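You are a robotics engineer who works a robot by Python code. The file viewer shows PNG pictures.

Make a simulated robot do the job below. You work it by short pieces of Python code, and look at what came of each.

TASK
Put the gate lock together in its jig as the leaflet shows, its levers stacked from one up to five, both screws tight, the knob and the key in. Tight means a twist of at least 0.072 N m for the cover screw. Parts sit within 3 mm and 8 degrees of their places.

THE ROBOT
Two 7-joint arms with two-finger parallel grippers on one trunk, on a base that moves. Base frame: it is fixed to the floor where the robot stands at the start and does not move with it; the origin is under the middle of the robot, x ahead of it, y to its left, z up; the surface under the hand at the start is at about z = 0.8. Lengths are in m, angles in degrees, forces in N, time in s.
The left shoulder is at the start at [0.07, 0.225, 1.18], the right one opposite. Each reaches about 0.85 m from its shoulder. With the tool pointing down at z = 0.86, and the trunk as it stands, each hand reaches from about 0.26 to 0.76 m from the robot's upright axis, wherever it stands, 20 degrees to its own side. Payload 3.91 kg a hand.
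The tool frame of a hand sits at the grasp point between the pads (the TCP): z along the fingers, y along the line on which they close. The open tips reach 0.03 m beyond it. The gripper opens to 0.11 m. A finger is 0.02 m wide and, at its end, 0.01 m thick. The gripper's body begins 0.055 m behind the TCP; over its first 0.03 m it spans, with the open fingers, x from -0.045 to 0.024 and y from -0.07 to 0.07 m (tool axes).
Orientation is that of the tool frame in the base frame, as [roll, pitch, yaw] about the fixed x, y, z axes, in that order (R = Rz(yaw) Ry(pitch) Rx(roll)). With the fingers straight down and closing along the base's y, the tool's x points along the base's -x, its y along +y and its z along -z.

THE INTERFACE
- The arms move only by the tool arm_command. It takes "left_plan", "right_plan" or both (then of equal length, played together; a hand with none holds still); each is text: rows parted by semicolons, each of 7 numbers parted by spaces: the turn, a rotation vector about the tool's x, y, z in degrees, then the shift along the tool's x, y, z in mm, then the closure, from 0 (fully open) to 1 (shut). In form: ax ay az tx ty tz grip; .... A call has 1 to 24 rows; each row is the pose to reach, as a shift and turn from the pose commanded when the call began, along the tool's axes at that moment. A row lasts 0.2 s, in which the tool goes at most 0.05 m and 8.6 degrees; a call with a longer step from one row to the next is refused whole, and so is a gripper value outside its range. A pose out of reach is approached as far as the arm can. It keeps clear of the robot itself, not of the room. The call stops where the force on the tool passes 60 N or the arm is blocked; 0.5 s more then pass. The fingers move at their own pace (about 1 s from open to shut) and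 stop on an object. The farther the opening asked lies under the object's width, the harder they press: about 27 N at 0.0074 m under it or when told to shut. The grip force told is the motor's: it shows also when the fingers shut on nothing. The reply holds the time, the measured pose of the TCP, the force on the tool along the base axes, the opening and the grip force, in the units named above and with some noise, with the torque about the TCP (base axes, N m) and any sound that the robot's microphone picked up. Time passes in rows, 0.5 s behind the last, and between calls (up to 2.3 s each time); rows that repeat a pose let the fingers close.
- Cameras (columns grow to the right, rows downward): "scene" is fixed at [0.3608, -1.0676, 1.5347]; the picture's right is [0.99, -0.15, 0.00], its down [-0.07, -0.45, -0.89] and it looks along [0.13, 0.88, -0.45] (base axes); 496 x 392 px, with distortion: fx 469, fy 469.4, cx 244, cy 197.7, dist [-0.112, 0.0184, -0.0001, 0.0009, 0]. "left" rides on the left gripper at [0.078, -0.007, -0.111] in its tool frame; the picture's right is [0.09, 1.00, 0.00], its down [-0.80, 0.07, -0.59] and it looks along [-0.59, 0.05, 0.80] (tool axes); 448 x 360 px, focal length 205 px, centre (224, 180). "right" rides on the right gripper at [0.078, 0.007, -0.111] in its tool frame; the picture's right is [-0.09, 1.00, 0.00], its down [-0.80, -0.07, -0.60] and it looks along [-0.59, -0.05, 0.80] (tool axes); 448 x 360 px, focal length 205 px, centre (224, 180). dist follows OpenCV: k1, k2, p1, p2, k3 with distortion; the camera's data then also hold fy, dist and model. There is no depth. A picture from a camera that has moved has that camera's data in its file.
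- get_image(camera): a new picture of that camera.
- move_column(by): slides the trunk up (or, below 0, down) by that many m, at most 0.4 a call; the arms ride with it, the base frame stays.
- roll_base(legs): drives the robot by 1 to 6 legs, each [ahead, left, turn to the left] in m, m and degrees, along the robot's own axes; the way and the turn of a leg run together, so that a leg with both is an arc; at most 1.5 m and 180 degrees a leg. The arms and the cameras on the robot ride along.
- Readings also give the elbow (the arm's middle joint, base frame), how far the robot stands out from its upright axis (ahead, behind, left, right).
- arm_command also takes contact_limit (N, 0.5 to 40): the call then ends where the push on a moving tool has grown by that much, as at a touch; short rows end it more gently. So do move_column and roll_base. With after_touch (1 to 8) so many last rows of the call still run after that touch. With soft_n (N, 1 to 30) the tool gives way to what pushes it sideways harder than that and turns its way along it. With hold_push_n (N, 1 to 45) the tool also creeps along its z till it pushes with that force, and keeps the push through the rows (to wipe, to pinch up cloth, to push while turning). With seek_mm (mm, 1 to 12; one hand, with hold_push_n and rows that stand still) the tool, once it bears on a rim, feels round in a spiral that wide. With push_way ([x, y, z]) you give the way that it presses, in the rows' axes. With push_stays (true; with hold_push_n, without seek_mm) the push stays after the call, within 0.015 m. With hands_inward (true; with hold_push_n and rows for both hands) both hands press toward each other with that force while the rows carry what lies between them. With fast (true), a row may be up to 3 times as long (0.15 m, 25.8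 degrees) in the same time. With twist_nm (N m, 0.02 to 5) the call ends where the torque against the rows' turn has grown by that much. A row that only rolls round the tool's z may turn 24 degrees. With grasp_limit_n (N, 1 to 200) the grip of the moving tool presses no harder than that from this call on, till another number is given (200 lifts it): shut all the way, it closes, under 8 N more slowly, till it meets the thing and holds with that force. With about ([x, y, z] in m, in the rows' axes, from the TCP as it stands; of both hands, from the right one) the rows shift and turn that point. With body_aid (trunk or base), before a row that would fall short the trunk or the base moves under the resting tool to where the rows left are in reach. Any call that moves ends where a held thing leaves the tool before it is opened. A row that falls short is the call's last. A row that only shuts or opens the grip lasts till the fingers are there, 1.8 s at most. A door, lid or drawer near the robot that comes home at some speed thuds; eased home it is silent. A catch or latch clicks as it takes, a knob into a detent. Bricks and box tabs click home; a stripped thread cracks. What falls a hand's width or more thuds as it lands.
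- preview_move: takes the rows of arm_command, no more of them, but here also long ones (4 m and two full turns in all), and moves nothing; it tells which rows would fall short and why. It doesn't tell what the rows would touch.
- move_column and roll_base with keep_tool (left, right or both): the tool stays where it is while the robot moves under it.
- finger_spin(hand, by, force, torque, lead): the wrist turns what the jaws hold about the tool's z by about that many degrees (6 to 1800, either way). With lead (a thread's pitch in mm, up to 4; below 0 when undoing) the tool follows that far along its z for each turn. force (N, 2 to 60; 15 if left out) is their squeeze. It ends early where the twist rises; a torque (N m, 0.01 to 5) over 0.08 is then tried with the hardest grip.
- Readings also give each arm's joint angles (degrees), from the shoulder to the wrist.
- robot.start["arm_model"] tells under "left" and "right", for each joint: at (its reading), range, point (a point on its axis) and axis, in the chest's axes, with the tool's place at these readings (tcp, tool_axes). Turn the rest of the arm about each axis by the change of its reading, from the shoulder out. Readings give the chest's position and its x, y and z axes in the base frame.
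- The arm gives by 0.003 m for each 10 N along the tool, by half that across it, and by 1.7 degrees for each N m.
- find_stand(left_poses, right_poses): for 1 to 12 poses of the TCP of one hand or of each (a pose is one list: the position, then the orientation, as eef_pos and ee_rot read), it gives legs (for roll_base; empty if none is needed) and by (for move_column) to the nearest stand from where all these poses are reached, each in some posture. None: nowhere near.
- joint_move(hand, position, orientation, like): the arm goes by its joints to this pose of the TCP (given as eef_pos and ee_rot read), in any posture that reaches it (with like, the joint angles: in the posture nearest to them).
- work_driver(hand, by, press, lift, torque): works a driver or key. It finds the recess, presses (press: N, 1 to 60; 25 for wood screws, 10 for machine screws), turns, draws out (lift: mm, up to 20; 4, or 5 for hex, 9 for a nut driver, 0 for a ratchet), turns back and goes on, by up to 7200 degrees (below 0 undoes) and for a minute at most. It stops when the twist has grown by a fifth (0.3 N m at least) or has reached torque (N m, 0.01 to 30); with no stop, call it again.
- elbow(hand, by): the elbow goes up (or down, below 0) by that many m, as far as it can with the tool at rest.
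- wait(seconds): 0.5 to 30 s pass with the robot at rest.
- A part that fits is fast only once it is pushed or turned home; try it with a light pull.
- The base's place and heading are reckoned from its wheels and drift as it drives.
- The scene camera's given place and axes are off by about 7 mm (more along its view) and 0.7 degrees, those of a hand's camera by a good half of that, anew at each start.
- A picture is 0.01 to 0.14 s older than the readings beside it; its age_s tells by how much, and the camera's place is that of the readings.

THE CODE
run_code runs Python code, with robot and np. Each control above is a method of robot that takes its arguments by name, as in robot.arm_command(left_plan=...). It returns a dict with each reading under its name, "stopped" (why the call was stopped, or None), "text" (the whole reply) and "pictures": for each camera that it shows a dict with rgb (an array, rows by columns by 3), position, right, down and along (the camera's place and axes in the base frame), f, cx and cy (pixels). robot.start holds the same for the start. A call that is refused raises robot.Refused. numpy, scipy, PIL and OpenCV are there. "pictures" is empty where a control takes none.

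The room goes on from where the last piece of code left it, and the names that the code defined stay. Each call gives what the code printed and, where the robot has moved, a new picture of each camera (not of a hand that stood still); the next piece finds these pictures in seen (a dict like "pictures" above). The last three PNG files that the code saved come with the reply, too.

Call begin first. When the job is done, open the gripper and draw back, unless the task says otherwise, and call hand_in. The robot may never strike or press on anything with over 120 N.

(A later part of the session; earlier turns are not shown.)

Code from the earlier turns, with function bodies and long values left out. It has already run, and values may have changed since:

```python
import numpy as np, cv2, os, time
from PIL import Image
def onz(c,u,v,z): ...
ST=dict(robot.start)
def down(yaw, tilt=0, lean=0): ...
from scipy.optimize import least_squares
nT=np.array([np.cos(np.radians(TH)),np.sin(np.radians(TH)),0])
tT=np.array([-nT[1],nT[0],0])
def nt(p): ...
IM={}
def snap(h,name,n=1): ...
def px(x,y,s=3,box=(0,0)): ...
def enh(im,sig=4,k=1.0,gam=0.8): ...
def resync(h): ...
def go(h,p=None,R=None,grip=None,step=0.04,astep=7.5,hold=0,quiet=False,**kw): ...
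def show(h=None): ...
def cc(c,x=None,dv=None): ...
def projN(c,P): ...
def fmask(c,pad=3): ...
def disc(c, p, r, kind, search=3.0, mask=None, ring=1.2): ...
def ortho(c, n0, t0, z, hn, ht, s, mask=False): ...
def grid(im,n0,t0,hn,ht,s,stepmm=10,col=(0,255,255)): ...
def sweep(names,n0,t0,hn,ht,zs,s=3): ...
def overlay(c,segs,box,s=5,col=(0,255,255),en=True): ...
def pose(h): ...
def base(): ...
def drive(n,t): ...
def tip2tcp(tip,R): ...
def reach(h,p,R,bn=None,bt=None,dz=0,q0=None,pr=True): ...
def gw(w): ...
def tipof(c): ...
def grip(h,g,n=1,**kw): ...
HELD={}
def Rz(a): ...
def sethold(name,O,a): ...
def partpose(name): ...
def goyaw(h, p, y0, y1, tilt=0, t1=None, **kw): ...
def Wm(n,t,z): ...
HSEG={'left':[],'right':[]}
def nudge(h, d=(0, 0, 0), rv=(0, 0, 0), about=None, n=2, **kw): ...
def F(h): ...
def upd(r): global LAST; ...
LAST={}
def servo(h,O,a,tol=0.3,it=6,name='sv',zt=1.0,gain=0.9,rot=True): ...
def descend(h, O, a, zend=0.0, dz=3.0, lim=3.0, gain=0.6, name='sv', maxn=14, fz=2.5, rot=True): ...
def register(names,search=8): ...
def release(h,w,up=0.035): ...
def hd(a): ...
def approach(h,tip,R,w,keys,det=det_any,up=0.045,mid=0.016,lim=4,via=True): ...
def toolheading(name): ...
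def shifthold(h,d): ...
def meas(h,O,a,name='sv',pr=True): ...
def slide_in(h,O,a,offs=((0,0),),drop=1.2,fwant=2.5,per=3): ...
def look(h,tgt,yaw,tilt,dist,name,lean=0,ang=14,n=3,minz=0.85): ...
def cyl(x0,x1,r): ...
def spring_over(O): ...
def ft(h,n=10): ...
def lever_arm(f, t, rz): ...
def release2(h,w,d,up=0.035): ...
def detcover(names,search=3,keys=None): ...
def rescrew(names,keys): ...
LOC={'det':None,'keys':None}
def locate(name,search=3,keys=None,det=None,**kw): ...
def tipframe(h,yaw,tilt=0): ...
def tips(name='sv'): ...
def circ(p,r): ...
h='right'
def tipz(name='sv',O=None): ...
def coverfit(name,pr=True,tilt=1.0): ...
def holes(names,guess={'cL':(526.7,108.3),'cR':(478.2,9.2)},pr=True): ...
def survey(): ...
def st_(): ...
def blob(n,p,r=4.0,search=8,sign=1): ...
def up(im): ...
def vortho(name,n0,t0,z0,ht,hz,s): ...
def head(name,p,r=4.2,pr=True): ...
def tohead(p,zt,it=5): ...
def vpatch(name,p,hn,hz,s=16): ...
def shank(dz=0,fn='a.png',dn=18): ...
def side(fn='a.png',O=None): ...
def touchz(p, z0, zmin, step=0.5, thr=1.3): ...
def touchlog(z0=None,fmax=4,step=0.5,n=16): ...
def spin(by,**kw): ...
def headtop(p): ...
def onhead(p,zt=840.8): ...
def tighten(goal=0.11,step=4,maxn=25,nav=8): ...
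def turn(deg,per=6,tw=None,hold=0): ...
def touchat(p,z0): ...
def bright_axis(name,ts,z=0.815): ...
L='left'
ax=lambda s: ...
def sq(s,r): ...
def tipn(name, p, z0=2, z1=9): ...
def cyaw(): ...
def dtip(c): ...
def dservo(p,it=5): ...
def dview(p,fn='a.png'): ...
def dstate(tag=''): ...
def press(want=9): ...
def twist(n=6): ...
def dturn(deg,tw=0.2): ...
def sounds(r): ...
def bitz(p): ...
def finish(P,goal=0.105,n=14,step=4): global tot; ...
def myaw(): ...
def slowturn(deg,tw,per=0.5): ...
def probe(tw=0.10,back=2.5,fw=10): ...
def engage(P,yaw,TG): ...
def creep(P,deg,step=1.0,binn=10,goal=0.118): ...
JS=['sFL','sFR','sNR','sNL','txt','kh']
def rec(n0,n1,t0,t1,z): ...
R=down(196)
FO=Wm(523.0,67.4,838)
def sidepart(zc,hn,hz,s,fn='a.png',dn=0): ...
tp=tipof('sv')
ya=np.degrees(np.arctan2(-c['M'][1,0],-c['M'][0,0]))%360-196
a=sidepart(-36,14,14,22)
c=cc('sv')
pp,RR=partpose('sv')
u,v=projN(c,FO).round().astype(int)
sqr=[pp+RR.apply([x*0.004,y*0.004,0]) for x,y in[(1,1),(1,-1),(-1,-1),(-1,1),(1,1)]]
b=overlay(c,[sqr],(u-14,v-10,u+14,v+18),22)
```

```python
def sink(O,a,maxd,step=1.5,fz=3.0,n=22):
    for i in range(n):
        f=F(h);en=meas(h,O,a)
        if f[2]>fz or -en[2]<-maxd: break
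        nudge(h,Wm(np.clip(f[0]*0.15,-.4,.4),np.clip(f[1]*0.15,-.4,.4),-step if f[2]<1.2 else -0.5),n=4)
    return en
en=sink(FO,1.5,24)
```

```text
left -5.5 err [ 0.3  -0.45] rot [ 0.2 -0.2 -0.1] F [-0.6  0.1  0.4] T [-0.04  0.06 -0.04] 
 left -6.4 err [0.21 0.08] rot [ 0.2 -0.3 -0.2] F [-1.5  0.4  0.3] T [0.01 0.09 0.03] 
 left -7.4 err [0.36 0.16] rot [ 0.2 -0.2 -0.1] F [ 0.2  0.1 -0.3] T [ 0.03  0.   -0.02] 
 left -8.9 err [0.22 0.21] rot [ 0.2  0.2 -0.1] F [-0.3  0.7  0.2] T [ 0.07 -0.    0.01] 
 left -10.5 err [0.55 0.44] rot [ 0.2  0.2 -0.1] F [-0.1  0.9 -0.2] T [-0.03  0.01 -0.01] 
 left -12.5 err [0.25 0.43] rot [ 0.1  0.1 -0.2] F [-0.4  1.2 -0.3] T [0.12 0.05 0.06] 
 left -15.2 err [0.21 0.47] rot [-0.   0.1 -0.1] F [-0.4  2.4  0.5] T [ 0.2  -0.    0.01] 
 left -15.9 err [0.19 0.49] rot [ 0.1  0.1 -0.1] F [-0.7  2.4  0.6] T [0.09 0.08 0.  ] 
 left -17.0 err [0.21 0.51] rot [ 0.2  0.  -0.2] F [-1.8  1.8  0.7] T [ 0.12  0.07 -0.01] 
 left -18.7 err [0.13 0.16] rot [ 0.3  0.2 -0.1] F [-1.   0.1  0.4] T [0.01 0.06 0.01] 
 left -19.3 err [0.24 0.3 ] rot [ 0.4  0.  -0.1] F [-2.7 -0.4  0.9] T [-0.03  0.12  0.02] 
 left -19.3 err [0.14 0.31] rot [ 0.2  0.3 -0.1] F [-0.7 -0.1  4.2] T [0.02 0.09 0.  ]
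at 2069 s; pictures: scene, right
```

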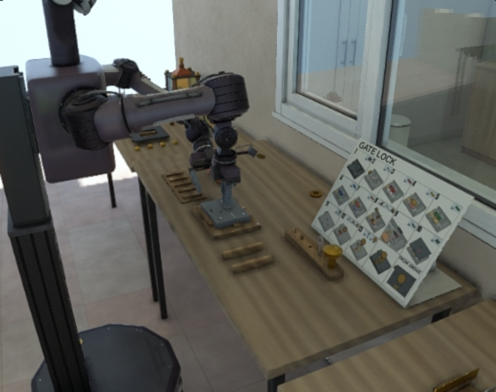

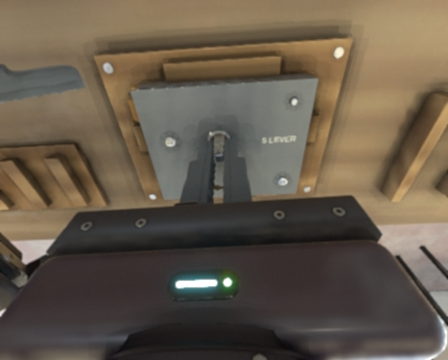

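```python
nudge(h,Wm(0,0,0.7),n=3)
release(h,0.024,0.045);HELD.pop(h,None)
snap(L,'l1',4);locate('l1',5,JS[:4]);uv=vpatch('l1',Wm(523,67,855),16,22,16)
Image.fromarray(np.array(grid(enh(cv2.remap(IM['l1']['rgb'],uv[...,0],uv[...,1],cv2.INTER_CUBIC),12,0.7),0.855,0.0,22,16,16,5))).save('a.png')
go(L,Wm(530,330,930),down(286),quiet=True);goyaw(L,Wm(560,380,930),286,196,0)
go(h,Wm(560,20,930),down(196),quiet=True)
print(base(),ST.get('chest position'))
for bn in(0.16,0.19):
  for dz in(0,-0.04):
    print(bn,dz)
    for yw in(196,106): reach('right',Wm(863.5,85,832),down(yw),bn,0.135,dz,q0=[70,20,-100,50,-60,0]);
    for yw in(286,106): reach('left',Wm(844,477,832),down(yw),bn,0.135,dz,q0=[70,20,-100,50,-60,0])
    reach('right',Wm(523,67,872),down(196),bn,0.135,dz);reach('left',Wm(472,70,872),down(286),bn,0.135,dz)
```

```text
right nt [0.5226 0.0655 0.8855] yaw 197.7 z [ 0.002 -0.005 -1.   ] F [-0.1  0.3 -0.3] T [0.0, 0.02, 0.0] w 0.0238 gf 0.0 q [  99   18 -115   97  -67    6  -14] | stop None
locate sFL:0.2 sNL:0.2 dv [-0.7 -0.6  0. ] [ 0.01 -0.03 -0.06]
(np.float64(0.07154594904299628), np.float64(0.12057702026144032), np.float64(-0.23708407672759968)) [0.0331, 0.1383, 1.2211]
0.16 0
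   right err 171 margin 0 [  80.  -13. -147.   11.    0.   73.   15.]
   right err 188 margin 0 [  78.  -16. -147.    4.  -14.   75.   91.]
   left err 117 margin 0 [  80.    9. -147.   10.  -27.   67.   54.]
   left err 117 margin 0 [  80.    9. -147.   10.  -27.   67. -126.]
   right err 0 margin 17 [  98.   24. -115.  115.  -67.   -3.   -1.]
   left err 0 margin 18 [  98.   -3. -113.  105.  -66.    1.  107.]
0.16 -0.04
   right err 169 margin 0 [  84.  -13. -147.   12.    2.   74.   16.]
   right err 24 margin 5 [ 72. -16.  -4.   7.   7. -80. -81.]
   left err 88 margin 0 [  83.    7. -147.    9.  -45.   67.   38.]
   left err 101 margin 0 [  87.   11. -147.   18.  -41.   63. -138.]
   right err 0 margin 18 [ 106.   24. -116.  118.  -66.    4.    2.]
   left err 0 margin 19 [ 106.   -2. -111.  109.  -65.    8.  110.]
0.19 0
   right err 141 margin 0 [  79.  -20. -147.    5.  -32.   69.  -14.]
   right err 1 margin 5 [ 68. -15.  -6.   7.  -0. -76. -74.]
   left err 0 margin 1 [  83.   12. -146.   19.  -54.   48.   27.]
   left err 0 margin 28 [ 52.  13.   8.  35. -36. -87. 111.]
   right err 0 margin 17 [  98.   23. -116.  120.  -67.   -5.    4.]
   left err 0 margin 18 [  98.   -4. -112.  110.  -66.   -0.  113.]
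0.19 -0.04
   right err 96 margin 0 [  83.  -22. -147.    6.  -47.   67.  -27.]
   right err 0 margin 11 [ 64. -12.  -8.  21. -23. -85. -53.]
   left err 0 margin 8 [  87.   14. -139.   21.  -64.   44.   19.]
   left err 0 margin 20 [ 53.  12.  13.  40. -42. -95. 114.]
   right err 0 margin 18 [ 106.   24. -116.  124.  -66.    2.    7.]
   left err 0 margin 19 [ 106.   -4. -110.  113.  -64.    7.  116.]
at 2079 s; pictures: scene, right, left, a.png
```

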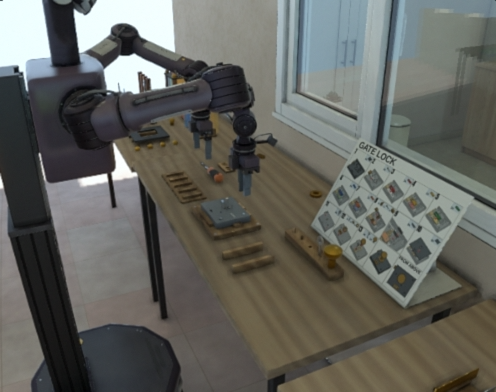

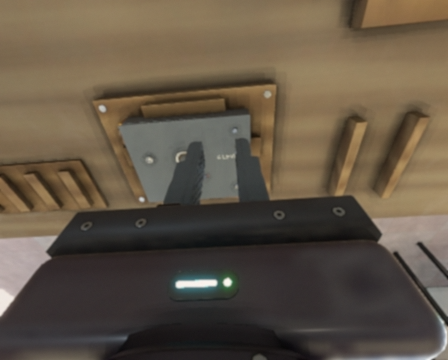

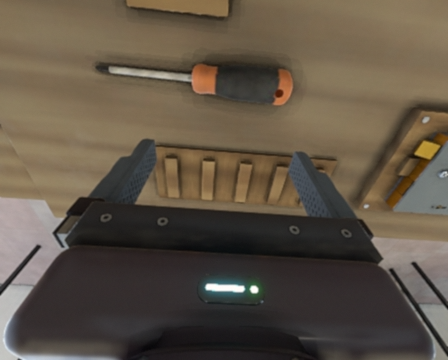

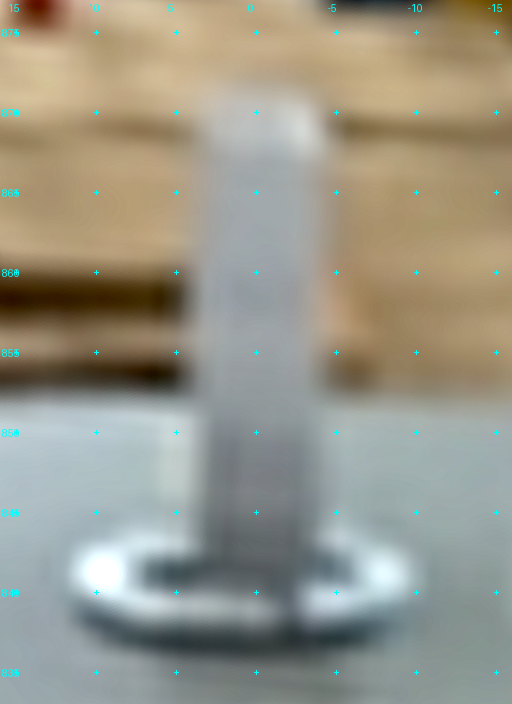

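```python
snap('scene','s0',3);c=IM['s0']
for nm,uv in [('leg a',px(327,636,2)),('leg b',px(309,603,2)),('leg c',px(228,415,2))]: print(nm,(nt(onz(c,*uv,0.0))*1000).round(0))
for uv in [px(535,752,2),px(275,345,2),px(955,565,2)]: print('edge',(nt(onz(c,*uv,0.8))*1000).round(0))
Image.fromarray(c['rgb']).resize((992,784),Image.BICUBIC).save('a.png')
print([l for l in LAST['text'].split('\n') if 'stands' in l or 'chest' in l or 'robot x' in l])
for bn,bt in((0.22,0.135),(0.25,0.135),(0.22,0.19)):
  for dz in(-0.05,):
    print(bn,bt,dz)
    for yw in(196,106): reach('right',Wm(863.5,85,832),down(yw),bn,bt,dz,q0=[90,10,-120,40,-65,30]);
    for yw in(286,196): reach('left',Wm(844,477,832),down(yw),bn,bt,dz,q0=[90,20,-120,40,-65,30])
    reach('right',Wm(523,67,872),down(196),bn,bt,dz);reach('left',Wm(472,70,872),down(286),bn,bt,dz)
```

```text
leg a [419. 615.   0.]
leg b [411. 754.   0.]
leg c [ 415. 1861.    0.]
edge [ 369. -545.  800.]
edge [365. 558. 800.]
edge [1004. -508.  800.]
['robot x, y, heading: [0.0342, 0.1377, 15.8]', 'stands out: [0.599, 0.265, 0.509, 0.404]', 'chest position: [0.0331, 0.1383, 1.2211]', 'chest axes: [[0.9621, 0.2727, -0.0022], [-0.2727, 0.9621, -0.0006], [0.002, 0.0012, 1.0]]']
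0.22 0.135 -0.05
   right err 0 margin 2 [  90.  -15. -145.   25.  -59.   48.  -36.]
   right err 0 margin 2 [  90.  -15. -145.   25.  -59.   48.   54.]
   left err 0 margin 11 [  91.   28. -116.   41.  -73.   19.   16.]
   left err 0 margin 11 [  48.   10.   -7.   49.   59. -104.  119.]
   right err 0 margin 14 [ 109.   23. -115.  130.  -66.    2.   14.]
   left err 0 margin 17 [ 108.   -6. -108.  118.  -64.    7.  122.]
0.25 0.135 -0.05
   right err 0 margin 12 [  91.   -5. -119.   37.  -72.   23.  -45.]
   right err 0 margin 12 [  91.   -5. -119.   37.  -72.   23.   45.]
   left err 0 margin 12 [  93.   37. -114.   57.  -72.   14.   22.]
   left err 0 margin 12 [  93.   37. -114.   57.  -72.   14.  -68.]
   right err 0 margin 9 [ 109.   22. -115.  135.  -66.    1.   20.]
   left err 0 margin 15 [ 108.   -8. -107.  121.  -65.    6.  128.]
0.22 0.19 -0.05
   right err 0 margin 14 [  89.   -6. -129.   26.  -70.   34.  -52.]
   right err 0 margin 14 [  89.   -6. -129.   26.  -70.   34.   38.]
   left err 0 margin 12 [  92.   25. -116.   46.  -72.   18.   24.]
   left err 0 margin 12 [  92.   25. -116.   46.  -72.   18.  -66.]
   right err 0 margin 9 [ 108.   36. -116.  135.  -69.   -1.    5.]
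   left err 0 margin 9 [ 106.  -14. -106.  107.  -66.    9.  121.]
at 2079 s; pictures: a.png
```

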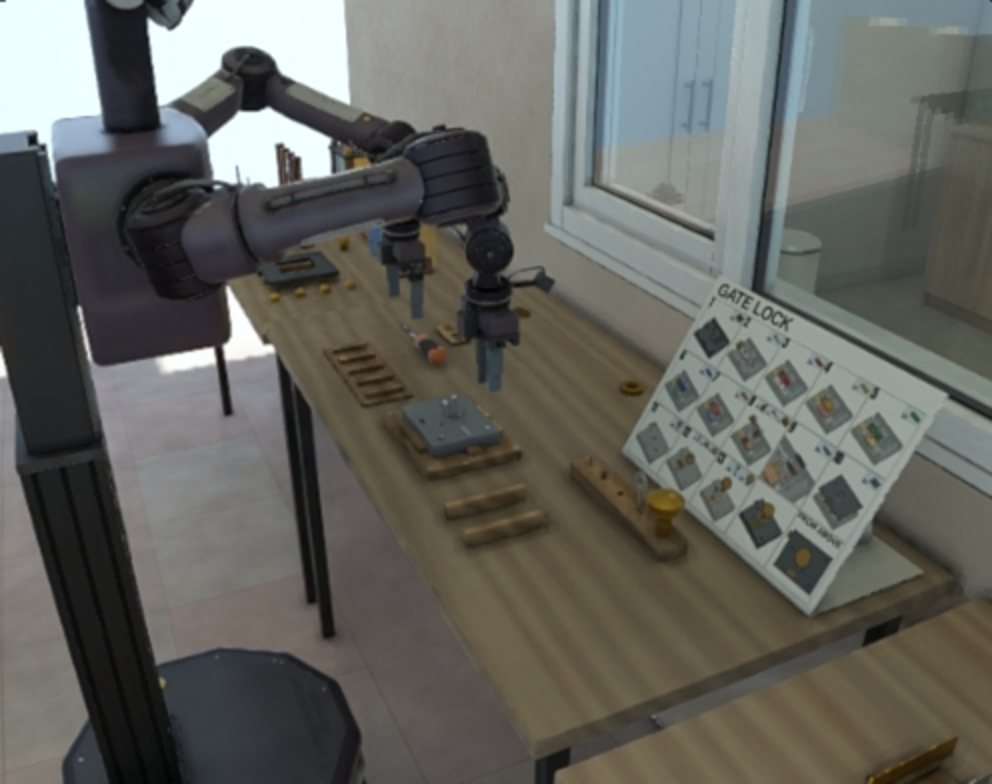

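```python
go(h,Wm(480,30,950),down(196),grip=gw(0.07),quiet=True)
go(L,Wm(480,380,950),down(196),grip=gw(0.07),quiet=True)
drive(0.24,0.15)
r=upd(robot.move_column(by=-0.04));resync(h);resync(L);show(h);show(L)
for nm,p in[('g1',Wm(560,60,935)),('g2',Wm(540,20,935))]:
    go(h,p,down(196),quiet=True,hold=2);snap(h,nm,2)
register(['g1','g2'])
snap(h,'g2',2);locate('g2',6);print(base())
```

```text
base [ 0.2345  0.1504 -0.1371] None
right nt [0.6486 0.0587 0.9112] yaw 196.1 z [ 0.002  0.002 -1.   ] F [ 0.5 -0.1  0.6] T [0.01, 0.0, -0.04] w 0.0698 gf 0.1 q [ 110   28 -114  114  -70   10   -6] | stop None
left nt [0.6495 0.4097 0.9106] yaw 195.9 z [ 0.003 -0.    -1.   ] F [-0.1 -0.4 -0.3] T [-0.01, 0.0, 0.02] w 0.0696 gf 0.0 q [ 120   57 -128  119  -72    8  -32] | stop None
locate sFL:0.2 sFR:0.1 kh:0.1 dv [-2.8 -1.  -0.5] [-0.    0.   -0.08]
locate sFL:0.1 sFR:0.2 txt:0.3 dv [-2.3  0.  -0.1] [-0.01 -0.   -0.07]
registered: shift [-2.6 -0.5 -0.3] turn -0.07
locate sFL:0.1 sFR:0.1 txt:0.3 dv [ 0.3  0.5 -0.1] [-0.01 -0.   -0.  ]
(np.float64(0.23220949718491565), np.float64(0.1503925592786466), np.float64(-0.21174097654009572))
at 2087 s; pictures: scene, right, left
```

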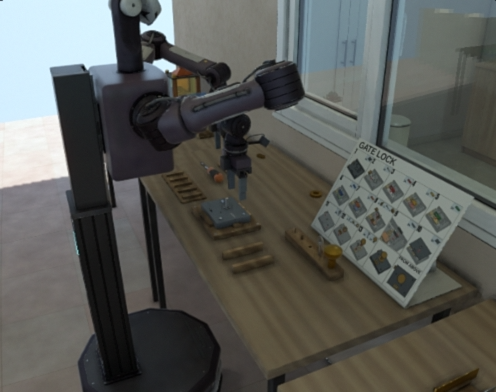

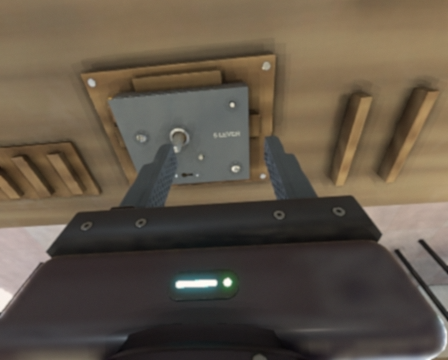

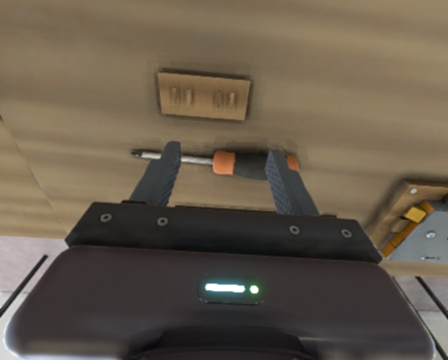

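```python
goyaw(L,Wm(700,430,900),196,286,0)
ES=[]
for nm,p,Rr in[('e1',Wm(800,470,890),down(286)),('e2',Wm(840,420,885),down(286)),('e3',Wm(840,500,880),down(286,20)),('e4',Wm(843,477,860),down(286))]:
    go(L,p,Rr,quiet=True,hold=2);snap(L,nm,4);ES.append(nm)
    if np.linalg.norm(pose(L)[0]-p)>0.004: print(nm,'short');show(L)
show(L)
print(sweep(ES,0.844,0.477,12,20,np.arange(0.798,0.814,0.0005)))
Image.fromarray(np.vstack([np.hstack([np.array(grid(enh(ortho(n,0.844,0.477,0.806,20,26,13),10,0.7),0.844,0.477,20,26,13,5)) for n in ES[i:i+2]]) for i in(0,2)])).save('a.png')
```

```text
left nt [0.8427 0.4757 0.8606] yaw 285.8 z [-0.005  0.004 -1.   ] F [-0.1 -0.9 -0.2] T [-0.02, 0.02, 0.0] w 0.0696 gf 0.0 q [ 100   32 -126   58  -68   23   28] | stop None
(np.float64(0.8045), np.float32(0.84))
at 2095 s; pictures: scene, left, a.png
```

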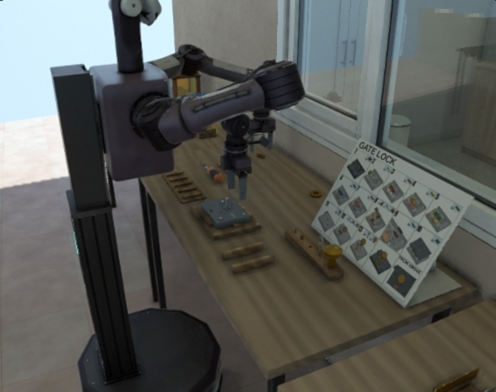

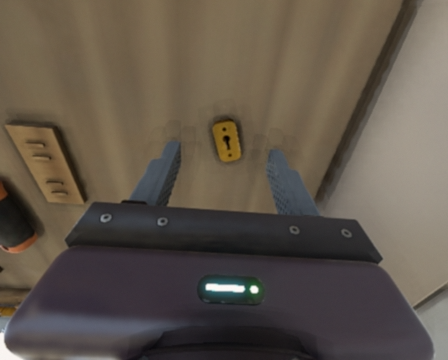

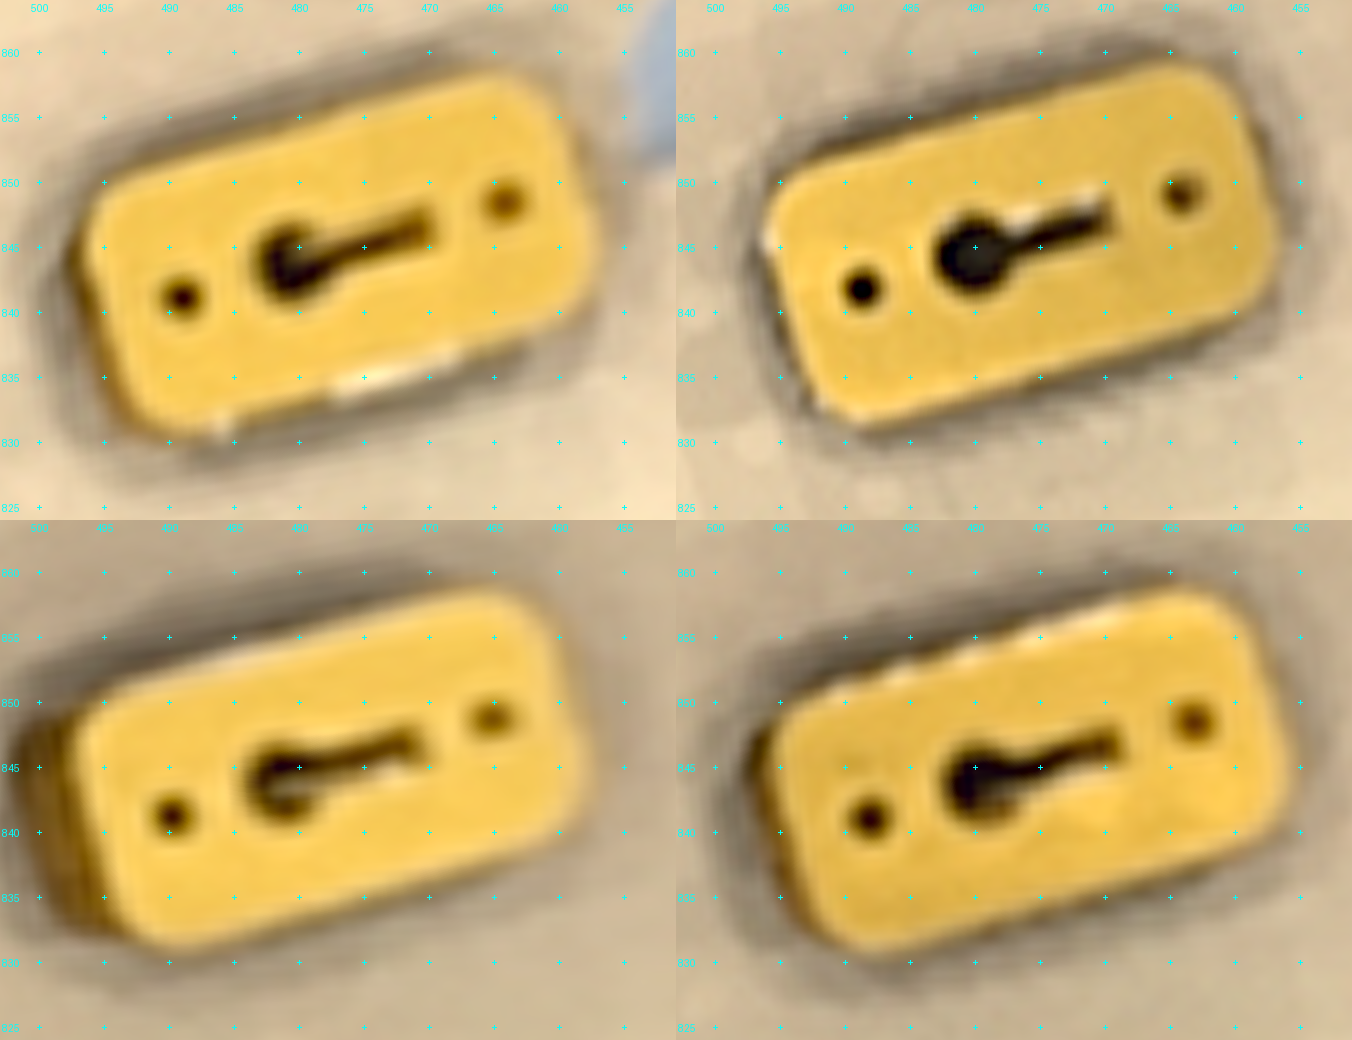

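```python
EC=Wm(845.0,476.3,805.3)
def eholes(name,C,a,search=3):
    c=cc(name);m=fmask(c,1);ps=[]
    for sg in(1,-1):
        b=disc(c,C+sg*0.01295*hd(90+a),1.5,-1,search,m,ring=1.6)
        if b is None: return None
        ps.append(b[2])
    d=nt(ps[0]-ps[1]);return (ps[0]+ps[1])/2,np.degrees(np.arctan2(d[1],d[0]))-90,np.linalg.norm(d)*1000
print(hd(90),tT)
Re=down(302.4)
go(L,tip2tcp(EC+[0,0,0.014],Re),Re,grip=gw(0.033),quiet=True,hold=2,step=0.01)
for j in range(4):
    snap(L,'pl',3);C,a_,sp_=eholes('pl',EC,16.4);c=cc('pl');e=C-tipof(c);print((nt(e)*1000).round(1),round(a_,1),round(sp_,2),F(L))
    e[2]=0.8025-tipof(c)[2] if j<2 else 0
    if j>=2 and np.abs(e).max()<0.0005: break
    nudge(L,e,n=4,step=0.005,contact_limit=4)
for i in range(10):
    print(round(pose(L)[0][2]*1000-30,1),F(L))
    if F(L)[2]>1.5: break
    nudge(L,Wm(0,0,-0.6),n=4)
snap(L,'pl',3);Image.fromarray(overlay('pl',[],(175,105,275,195),9)).save('a.png')
```

```text
[-0.2756  0.9613  0.    ] [-0.2756  0.9613  0.    ]
[  0.2   1.5 -14.1] 16.7 25.69 [-0.4  0.1  0.1]
[0.7 0.8 3. ] 16.6 25.79 [ 0.  -0.3 -0. ]
[ 0.1 -0.4  3.9] 16.5 25.63 [-0.  -0.2 -0.1]
800.8 [-0.  -0.2 -0.1]
800.8 [ 0.2 -0.4 -0.1]
800.8 [ 0.2 -0.1  0.2]
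801.2 [ 0.2  0.3 -0.2]
801.2 [ 0.1 -0.3  0.2]
800.1 [ 0.  -0.5  0.4]
800.1 [ 0.3 -0.2  0.2]
800.1 [ 0.2 -0.   0.2]
800.1 [0.3 0.6 2.4]
at 2106 s; pictures: scene, left, a.png
```

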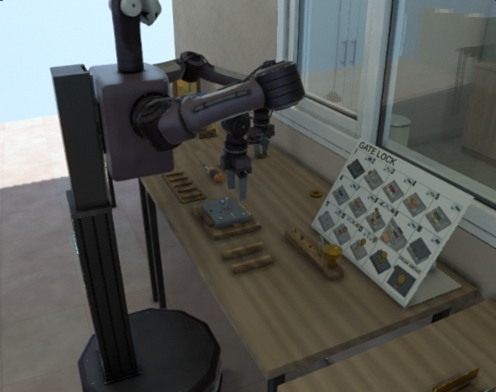

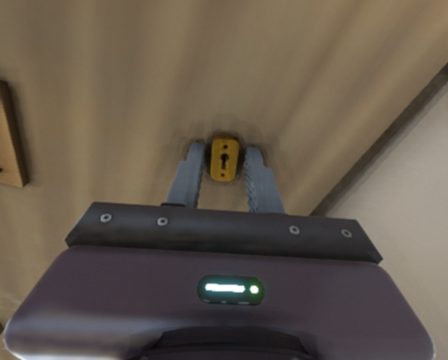

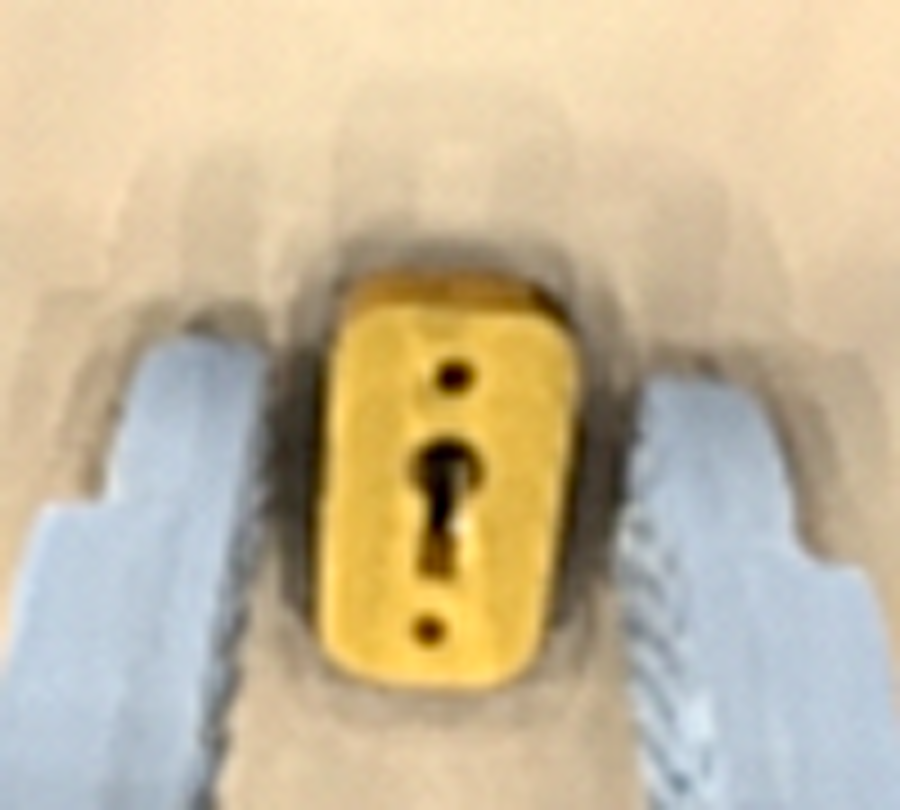

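```python
for i in range(8):
    nudge(L,Wm(0,0,0.6),n=4);z=pose(L)[0][2]*1000-30;print(round(z,1),F(L))
    if z>800.6 and F(L)[2]<0.8: break
grip(L,1.0,3,grasp_limit_n=20);snap(L,'pl',4)
C,a_,sp_=eholes('pl',EC,16.4);print((nt(C-tipof('pl'))*1000).round(2),a_,sp_)
sethold('pl',C,a_)
nudge(L,Wm(0,0,30),n=2,step=0.008);show(L)
def efit(name):
    snap(L,name,4);pp,RR=partpose(name);a0=(RR*Rz(0).inv()).as_rotvec(degrees=True)[2]
    C,a_,sp_=eholes(name,pp,a0);print('change',(nt(C-pp)*1000).round(2),round(a_-a0,2),'spacing',round(sp_,2));sethold(name,C,a_) if False else None
    return C,a_
efit('pl')
Image.fromarray(overlay('pl',[],(175,105,275,195),9)).save('a.png')
go(L,Wm(720,430,900),down(286),quiet=True)
```

```text
800.1 [0.5 0.7 2.7]
800.1 [-1.6  1.4  3.4]
800.1 [-1.5  1.2  3. ]
799.8 [-0.3  0.5  0.1]
801.3 [-0.6  0.3  0.5]
left nt [0.8442 0.4772 0.8307] yaw 302.4 z [-0.005 -0.003 -1.   ] F [-0.3  0.3  0. ] T [-0.02, 0.0, -0.02] w 0.0198 gf 16.1 q [  94   32 -121   54  -68   20   42] | stop None
[ 0.12 -1.09  4.67] 16.058955629372903 26.087078351716663
held at [-1.1 -0.2 25.3]
left nt [0.8446 0.4787 0.8594] yaw 302.4 z [-0.004 -0.005 -1.   ] F [ 0.1 -0.9 -0.5] T [0.0, 0.02, 0.02] w 0.0198 gf 16.2 q [ 100   32 -125   57  -69   23   43] | stop None
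change [-0.03 -0.01  0.  ] 0.17 spacing 26.04
at 2115 s; pictures: scene, left, a.png
```

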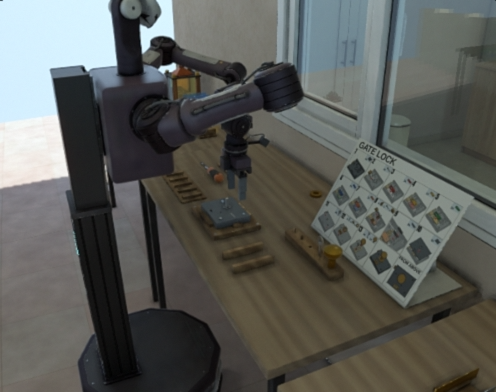

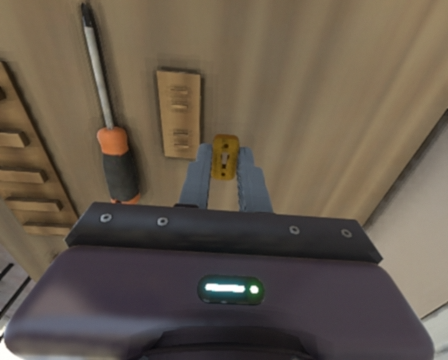

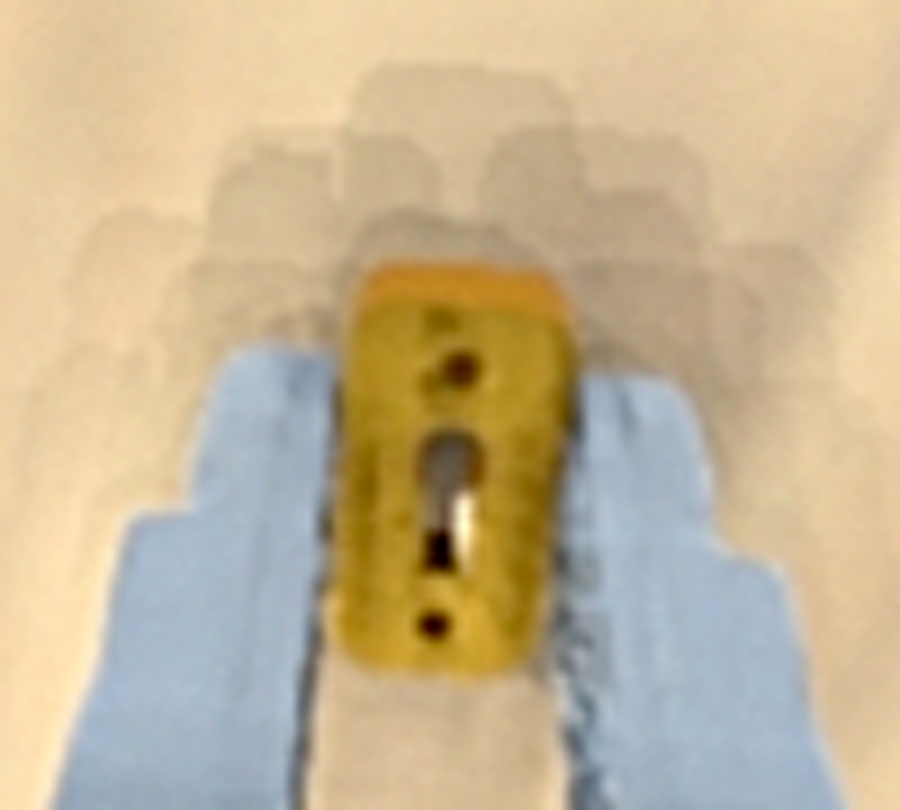

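```python
goyaw(h,Wm(660,80,920),196,106,0)
RS=[]
for nm,p,Rr in[('r1',Wm(800,85,890),down(106)),('r2',Wm(850,130,880),down(106)),('r3',Wm(863,85,860),down(106))]:
    go(h,p,Rr,quiet=True,hold=2,grip=gw(0.06));snap(h,nm,4);RS.append(nm)
    if np.linalg.norm(pose(h)[0]-p)>0.004: print(nm,'short');show(h)
show(h)
print(sweep(RS,0.8635,0.085,20,20,np.arange(0.798,0.814,0.0005)))
Image.fromarray(np.hstack([np.array(grid(enh(ortho(n,0.8635,0.085,0.8055,28,28,8),6,0.7),0.8635,0.085,28,28,8,5)) for n in RS])).save('a.png')
```

```text
r3 short
right nt [0.8588 0.0836 0.858 ] yaw 105.8 z [ 0. -0. -1.] F [ 0.2 -0.2 -0.3] T [-0.01, 0.01, -0.01] w 0.06 gf 0.0 q [  97   -3 -128   43  -67   32   50] | stop None
right nt [0.8588 0.0836 0.858 ] yaw 105.8 z [ 0. -0. -1.] F [ 0.2 -0.2 -0.3] T [-0.01, 0.01, -0.01] w 0.06 gf 0.0 q [  97   -3 -128   43  -67   32   50] | stop None
(np.float64(0.805), np.float32(0.94))
at 2122 s; pictures: scene, right, a.png
```

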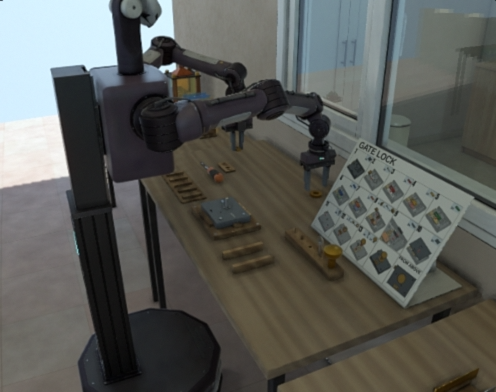

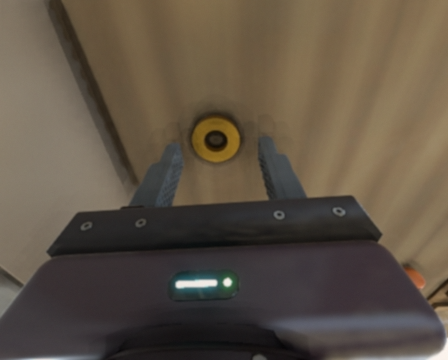

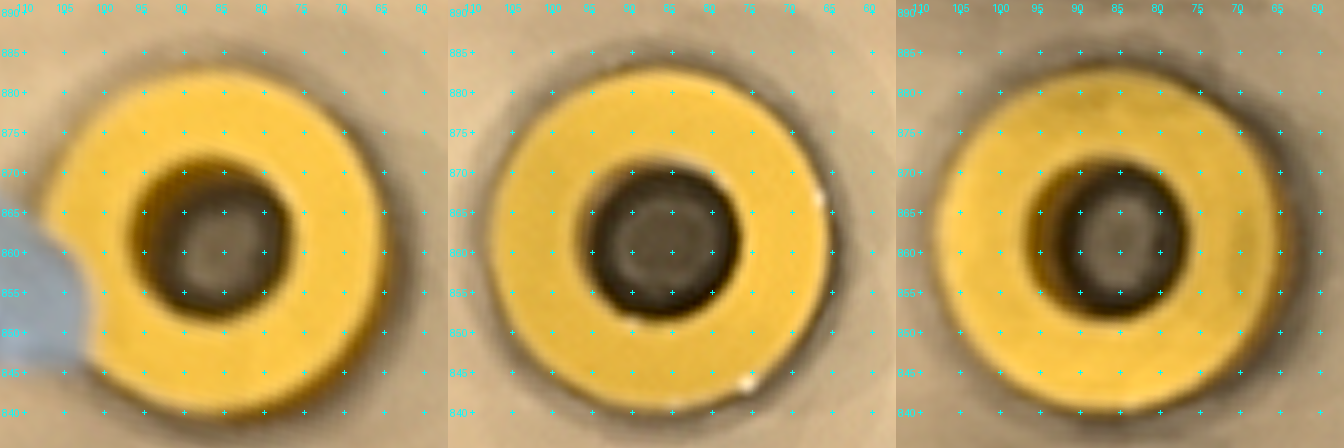

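```python
RC=Wm(861.7,86.7,805.5)
def ringc(name,p,r=10.4):
    # centre of the ring's hole and rim, from edges in the level plane through p
    s=8;n_,t_,z_=nt(p);im=ortho(name,n_,t_,z_,28,28,s).astype(np.float32);g=im[...,0]-im[...,2]
    ang=np.radians(np.arange(0,360,6));pts=[]
    for a_ in ang:
        rr=np.arange(7,14,0.1);v=cv2.remap(im[...,0],((28+rr*np.cos(a_))*s).astype(np.float32)[None],((28+rr*np.sin(a_))*s).astype(np.float32)[None],cv2.INTER_LINEAR)[0]
        hi=v[-8:].mean();j=np.nonzero(v<hi-0.35*(hi-v.min()))[0]
        if len(j): pts.append(rr[j[-1]]*np.array([np.cos(a_),np.sin(a_)]))
    pts=np.array(pts);s_=least_squares(lambda x:np.linalg.norm(pts-x[:2],axis=1)-x[2],[0,0,r],loss='soft_l1',f_scale=0.2).x
    return p-tT*s_[0]/1000-nT*s_[1]/1000,s_[2]
Rr=down(106);grip(h,gw(0.055),2)
for j in range(5):
    snap(h,'pl',3);C,rad=ringc('pl',RC);c=cc('pl');e=C-tipof(c);print((nt(e)*1000).round(1),round(rad,2),F(h))
    e[2]=(0.812 if j==0 else 0.803)-tipof(c)[2] if j<3 else 0
    if j>=3 and np.abs(e).max()<0.0007: break
    nudge(h,e,n=4,step=0.005,contact_limit=4)
for i in range(12):
    print(round(pose(h)[0][2]*1000-30,1),F(h))
    if F(h)[2]>1.5: break
    nudge(h,Wm(0,0,-0.6),n=4)
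zt=pose(h)[0][2]*1000-30
snap(h,'pl',3);Image.fromarray(overlay('pl',[],(160,105,280,195),9)).save('a.png')
```

```text
right nt [0.8589 0.0841 0.8577] yaw 105.8 z [-0.002 -0.002 -1.   ] F [-0.1  0.   1.2] T [0.05, 0.02, 0.0] w 0.0549 gf 0.1 q [  97   -4 -128   43  -67   32   50] | stop None
[  3.3   1.  -23.2] 10.52 [-0.1  0.1 -0. ]
[-2.5 -0.4 -7.7] 10.52 [-0.1 -0.3 -0.1]
[0.4 0.6 2.1] 10.59 [-0.   0.2  0.1]
[-0.4  0.1  2.5] 10.59 [ 0.  -0.1 -0.2]
802.3 [ 0.  -0.1 -0.2]
802.3 [-0.1  0.1 -0.2]
802.3 [ 0.2 -0.  -0.5]
799.8 [ 0.5  0.1 -0.1]
799.8 [-0.1  0.2 -0.2]
799.7 [-0.2 -0.3  1.4]
799.7 [2.2 0.1 4.4]
at 2133 s; pictures: scene, right, a.png
```

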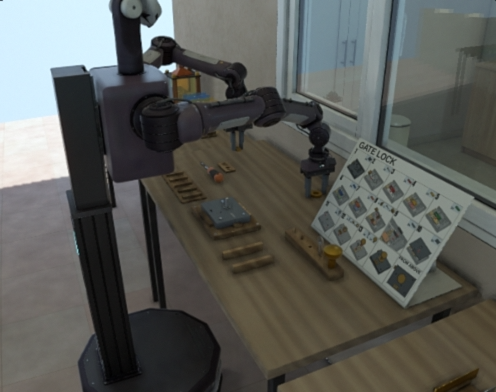

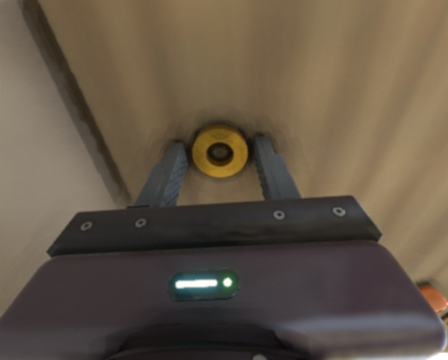

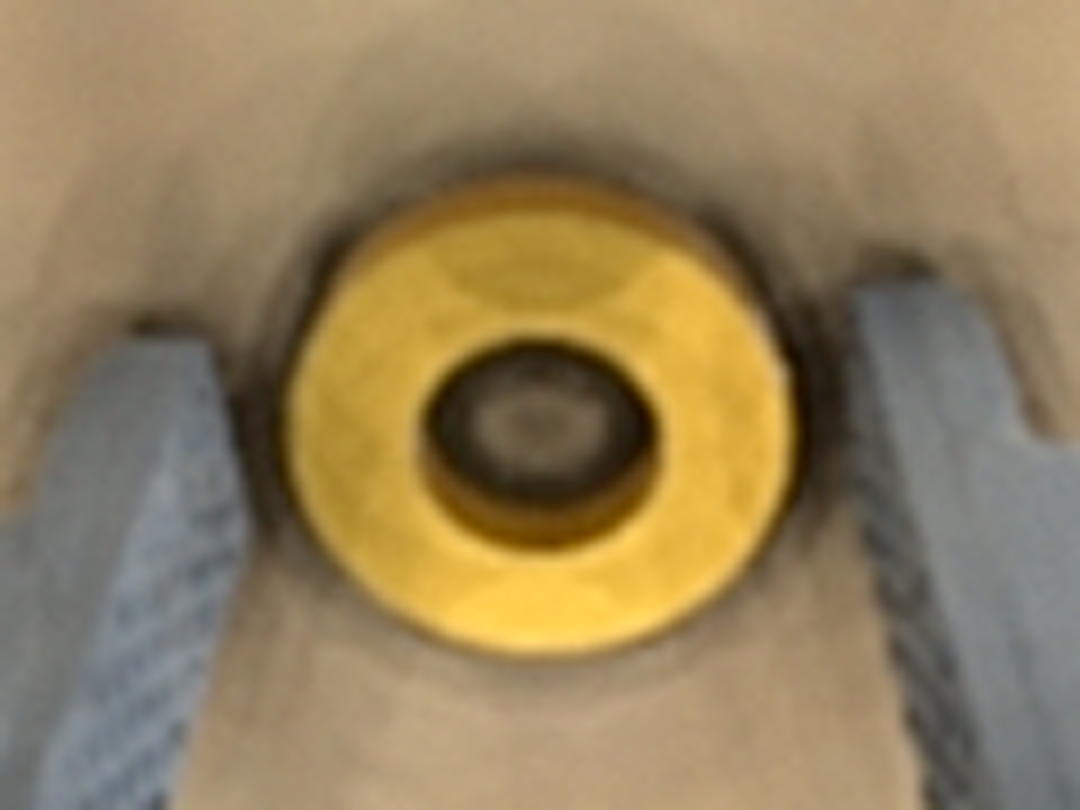

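```python
for i in range(8):
    nudge(h,Wm(0,0,0.5),n=4);z=pose(h)[0][2]*1000-30;print(round(z,1),F(h))
    if z>800.2 and F(h)[2]<0.8: break
grip(h,1.0,3,grasp_limit_n=20);snap(h,'pl',4)
C,rad=ringc('pl',RC);print((nt(C-tipof('pl'))*1000).round(2),rad)
sethold('pl',C,90)
nudge(h,Wm(0,0,30),n=2,step=0.008);show(h)
snap(h,'pl',4);pp,_=partpose('pl');C,rad=ringc('pl',pp);print((nt(C-pp)*1000).round(2),rad)
Image.fromarray(overlay('pl',[],(160,105,280,195),9)).save('a.png')
go(h,Wm(740,60,930),down(106),quiet=True,step=0.03)
goyaw(h,Wm(700,20,930),106,196,0)
go(L,Wm(720,400,930),down(286),quiet=True)
r=upd(robot.move_column(by=0.04));resync(h);resync(L)
drive(0.08,0.11);show(h);show(L)
```

```text
799.7 [-0.   0.4  3. ]
799.7 [0.2 0.1 3.1]
799.8 [-0.4  0.7  0.5]
799.8 [ 0.6 -0.5  0.5]
801.0 [ 0.2 -0.  -0.2]
right nt [0.8635 0.0851 0.8309] yaw 105.9 z [ 0.002  0.002 -1.   ] F [0.3 0.6 0.6] T [0.04, -0.01, -0.02] w 0.0398 gf 15.9 q [  93   -6 -130   37  -65   33   49] | stop None
[-0.26  0.6   3.25] 10.538181185668625
held at [-0.6  0.3 26.7]
right nt [0.8623 0.0875 0.8619] yaw 105.9 z [ 0.     0.002 -1.   ] F [-0.5  1.  -1.2] T [-0.01, 0.02, 0.02] w 0.0398 gf 15.7 q [  96   -4 -128   41  -68   33   49] | stop None
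[0.01 0.01 0.  ] 10.682294926239422
base [ 0.0747  0.1151 -0.4117] None
right nt [ 0.5399 -0.02    0.9698] yaw 196.1 z [ 0. -0. -1.] F [-0.4 -0.5 -1.1] T [-0.01, -0.01, 0.04] w 0.0398 gf 16.1 q [ 123   26 -128  107  -60   22  -14] | stop None
left nt [0.5622 0.3603 0.9705] yaw 285.8 z [ 0.     0.002 -1.   ] F [ 0.1  0.9 -1.2] T [-0.02, 0.0, -0.01] w 0.0198 gf 16.0 q [ 116   48 -120  102  -76   14   52] | stop None
at 2149 s; pictures: scene, right, left, a.png
```

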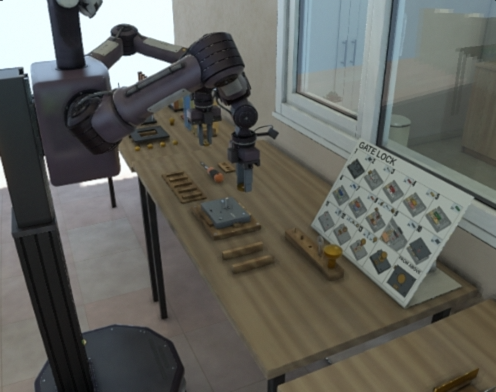

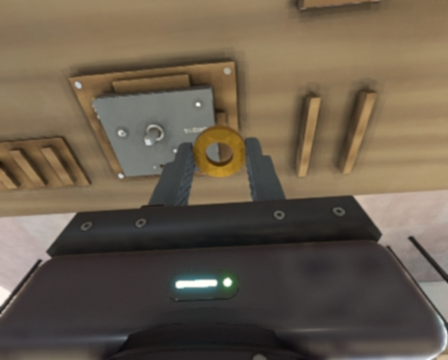

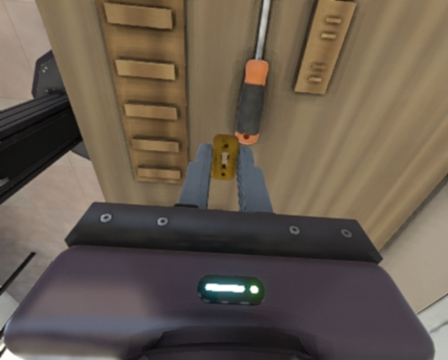

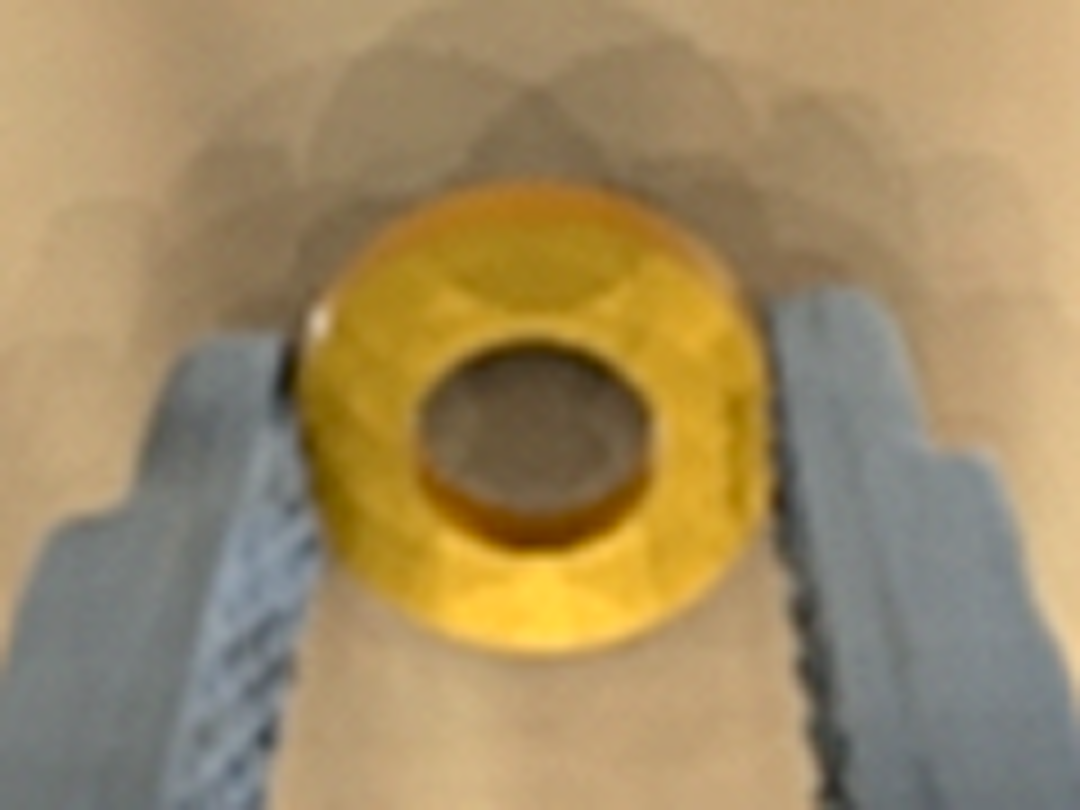

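```python
HSEG[h]=[cyl(0,0,22,-6,0)] if False else []
for nm,p in[('g1',Wm(560,-10,935)),('g2',Wm(540,-25,935))]:
    go(h,p,down(196),quiet=True,hold=2);snap(h,nm,2)
LOC.update(keys=JS[:4]);register(['g1','g2']);LOC.update(keys=JS)
snap(h,'g2',2);locate('g2',6)
snap(L,'el',8);c=cc('el');pp,RR=partpose('el');ex=RR.apply([0,1,0]);dz_=c['M'][:,2]
# profile along the centre line, in the plane of the underside
s=np.arange(-30,30,0.1);base_=c['P']+c['M']@np.array([HELD[L][0][0],HELD[L][0][1],0.0306])
def prof(off):
    uv=projN(c,base_+np.outer(s/1000,ex)+off*RR.apply([1,0,0])).astype(np.float32)
    return cv2.remap(c['rgb'],uv[None,:,0],uv[None,:,1],cv2.INTER_CUBIC)[0].astype(float)
pr_=np.mean([prof(o) for o in(-0.005,-0.004,0.004,0.005)],0)
for i in range(0,len(s),5):
    if abs(s[i])>13 and abs(s[i])<26: print(round(s[i],1),pr_[i].round(0),end=' | ')
print((c['M'].T@(c['position']-base_)*1000).round(1))
```

```text
locate sFL:0.2 sFR:0.4 sNR:0.5 dv [ 2.   1.4 -0.2] [-0.01  0.01 -0.  ]
locate sFL:0.1 sFR:0.0 sNR:0.1 sNL:0.2 dv [ 2.   1.1 -0. ] [ 0.   -0.    0.02]
registered: shift [ 2.   1.3 -0.1] turn 0.01
locate sFL:0.1 sFR:0.0 sNR:0.1 sNL:0.2 dv [ 0.  -0.1 -0.1] [ 0.   -0.01  0.01]
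-26.0 [134. 115.  88.] | -25.5 [134. 115.  88.] | -25.0 [134. 115.  88.] | -24.5 [134. 115.  86.] | -24.0 [135. 115.  84.] | -23.5 [134. 112.  77.] | -23.0 [133. 109.  69.] | -22.5 [130. 104.  58.] | -22.0 [129. 100.  48.] | -21.5 [128.  97.  40.] | -21.0 [126.  95.  34.] | -20.5 [126.  94.  31.] | -20.0 [126.  94.  28.] | -19.5 [126.  94.  27.] | -19.0 [126.  93.  27.] | -18.5 [126.  93.  27.] | -18.0 [125.  93.  27.] | -17.5 [125.  93.  27.] | -17.0 [125.  93.  27.] | -16.5 [125.  93.  28.] | -16.0 [124.  92.  28.] | -15.5 [123.  92.  27.] | -15.0 [122.  91.  27.] | -14.5 [121.  90.  26.] | -14.0 [120.  89.  26.] | -13.5 [120.  89.  26.] | 13.0 [112.  83.  24.] | 13.5 [111.  83.  24.] | 14.0 [110.  82.  24.] | 14.5 [109.  82.  24.] | 15.0 [109.  81.  24.] | 15.5 [108.  80.  24.] | 16.0 [106.  78.  24.] | 16.5 [104.  74.  23.] | 17.0 [100.  70.  21.] | 17.5 [98. 67. 20.] | 18.0 [98. 66. 22.] | 18.5 [96. 64. 23.] | 19.0 [96. 66. 29.] | 19.5 [99. 71. 37.] | 20.0 [107.  82.  52.] | 20.5 [113.  92.  65.] | 21.0 [113.  94.  70.] | 21.5 [110.  94.  71.] | 22.0 [108.  92.  70.] | 22.5 [106.  91.  70.] | 23.0 [106.  91.  69.] | 23.5 [106.  92.  70.] | 24.0 [105.  91.  70.] | 24.5 [105.  90.  70.] | 25.0 [104.  90.  70.] | 25.5 [104.  90.  69.] | [  83.2   -7.  -144.1]
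at 2151 s; pictures: scene, right
```

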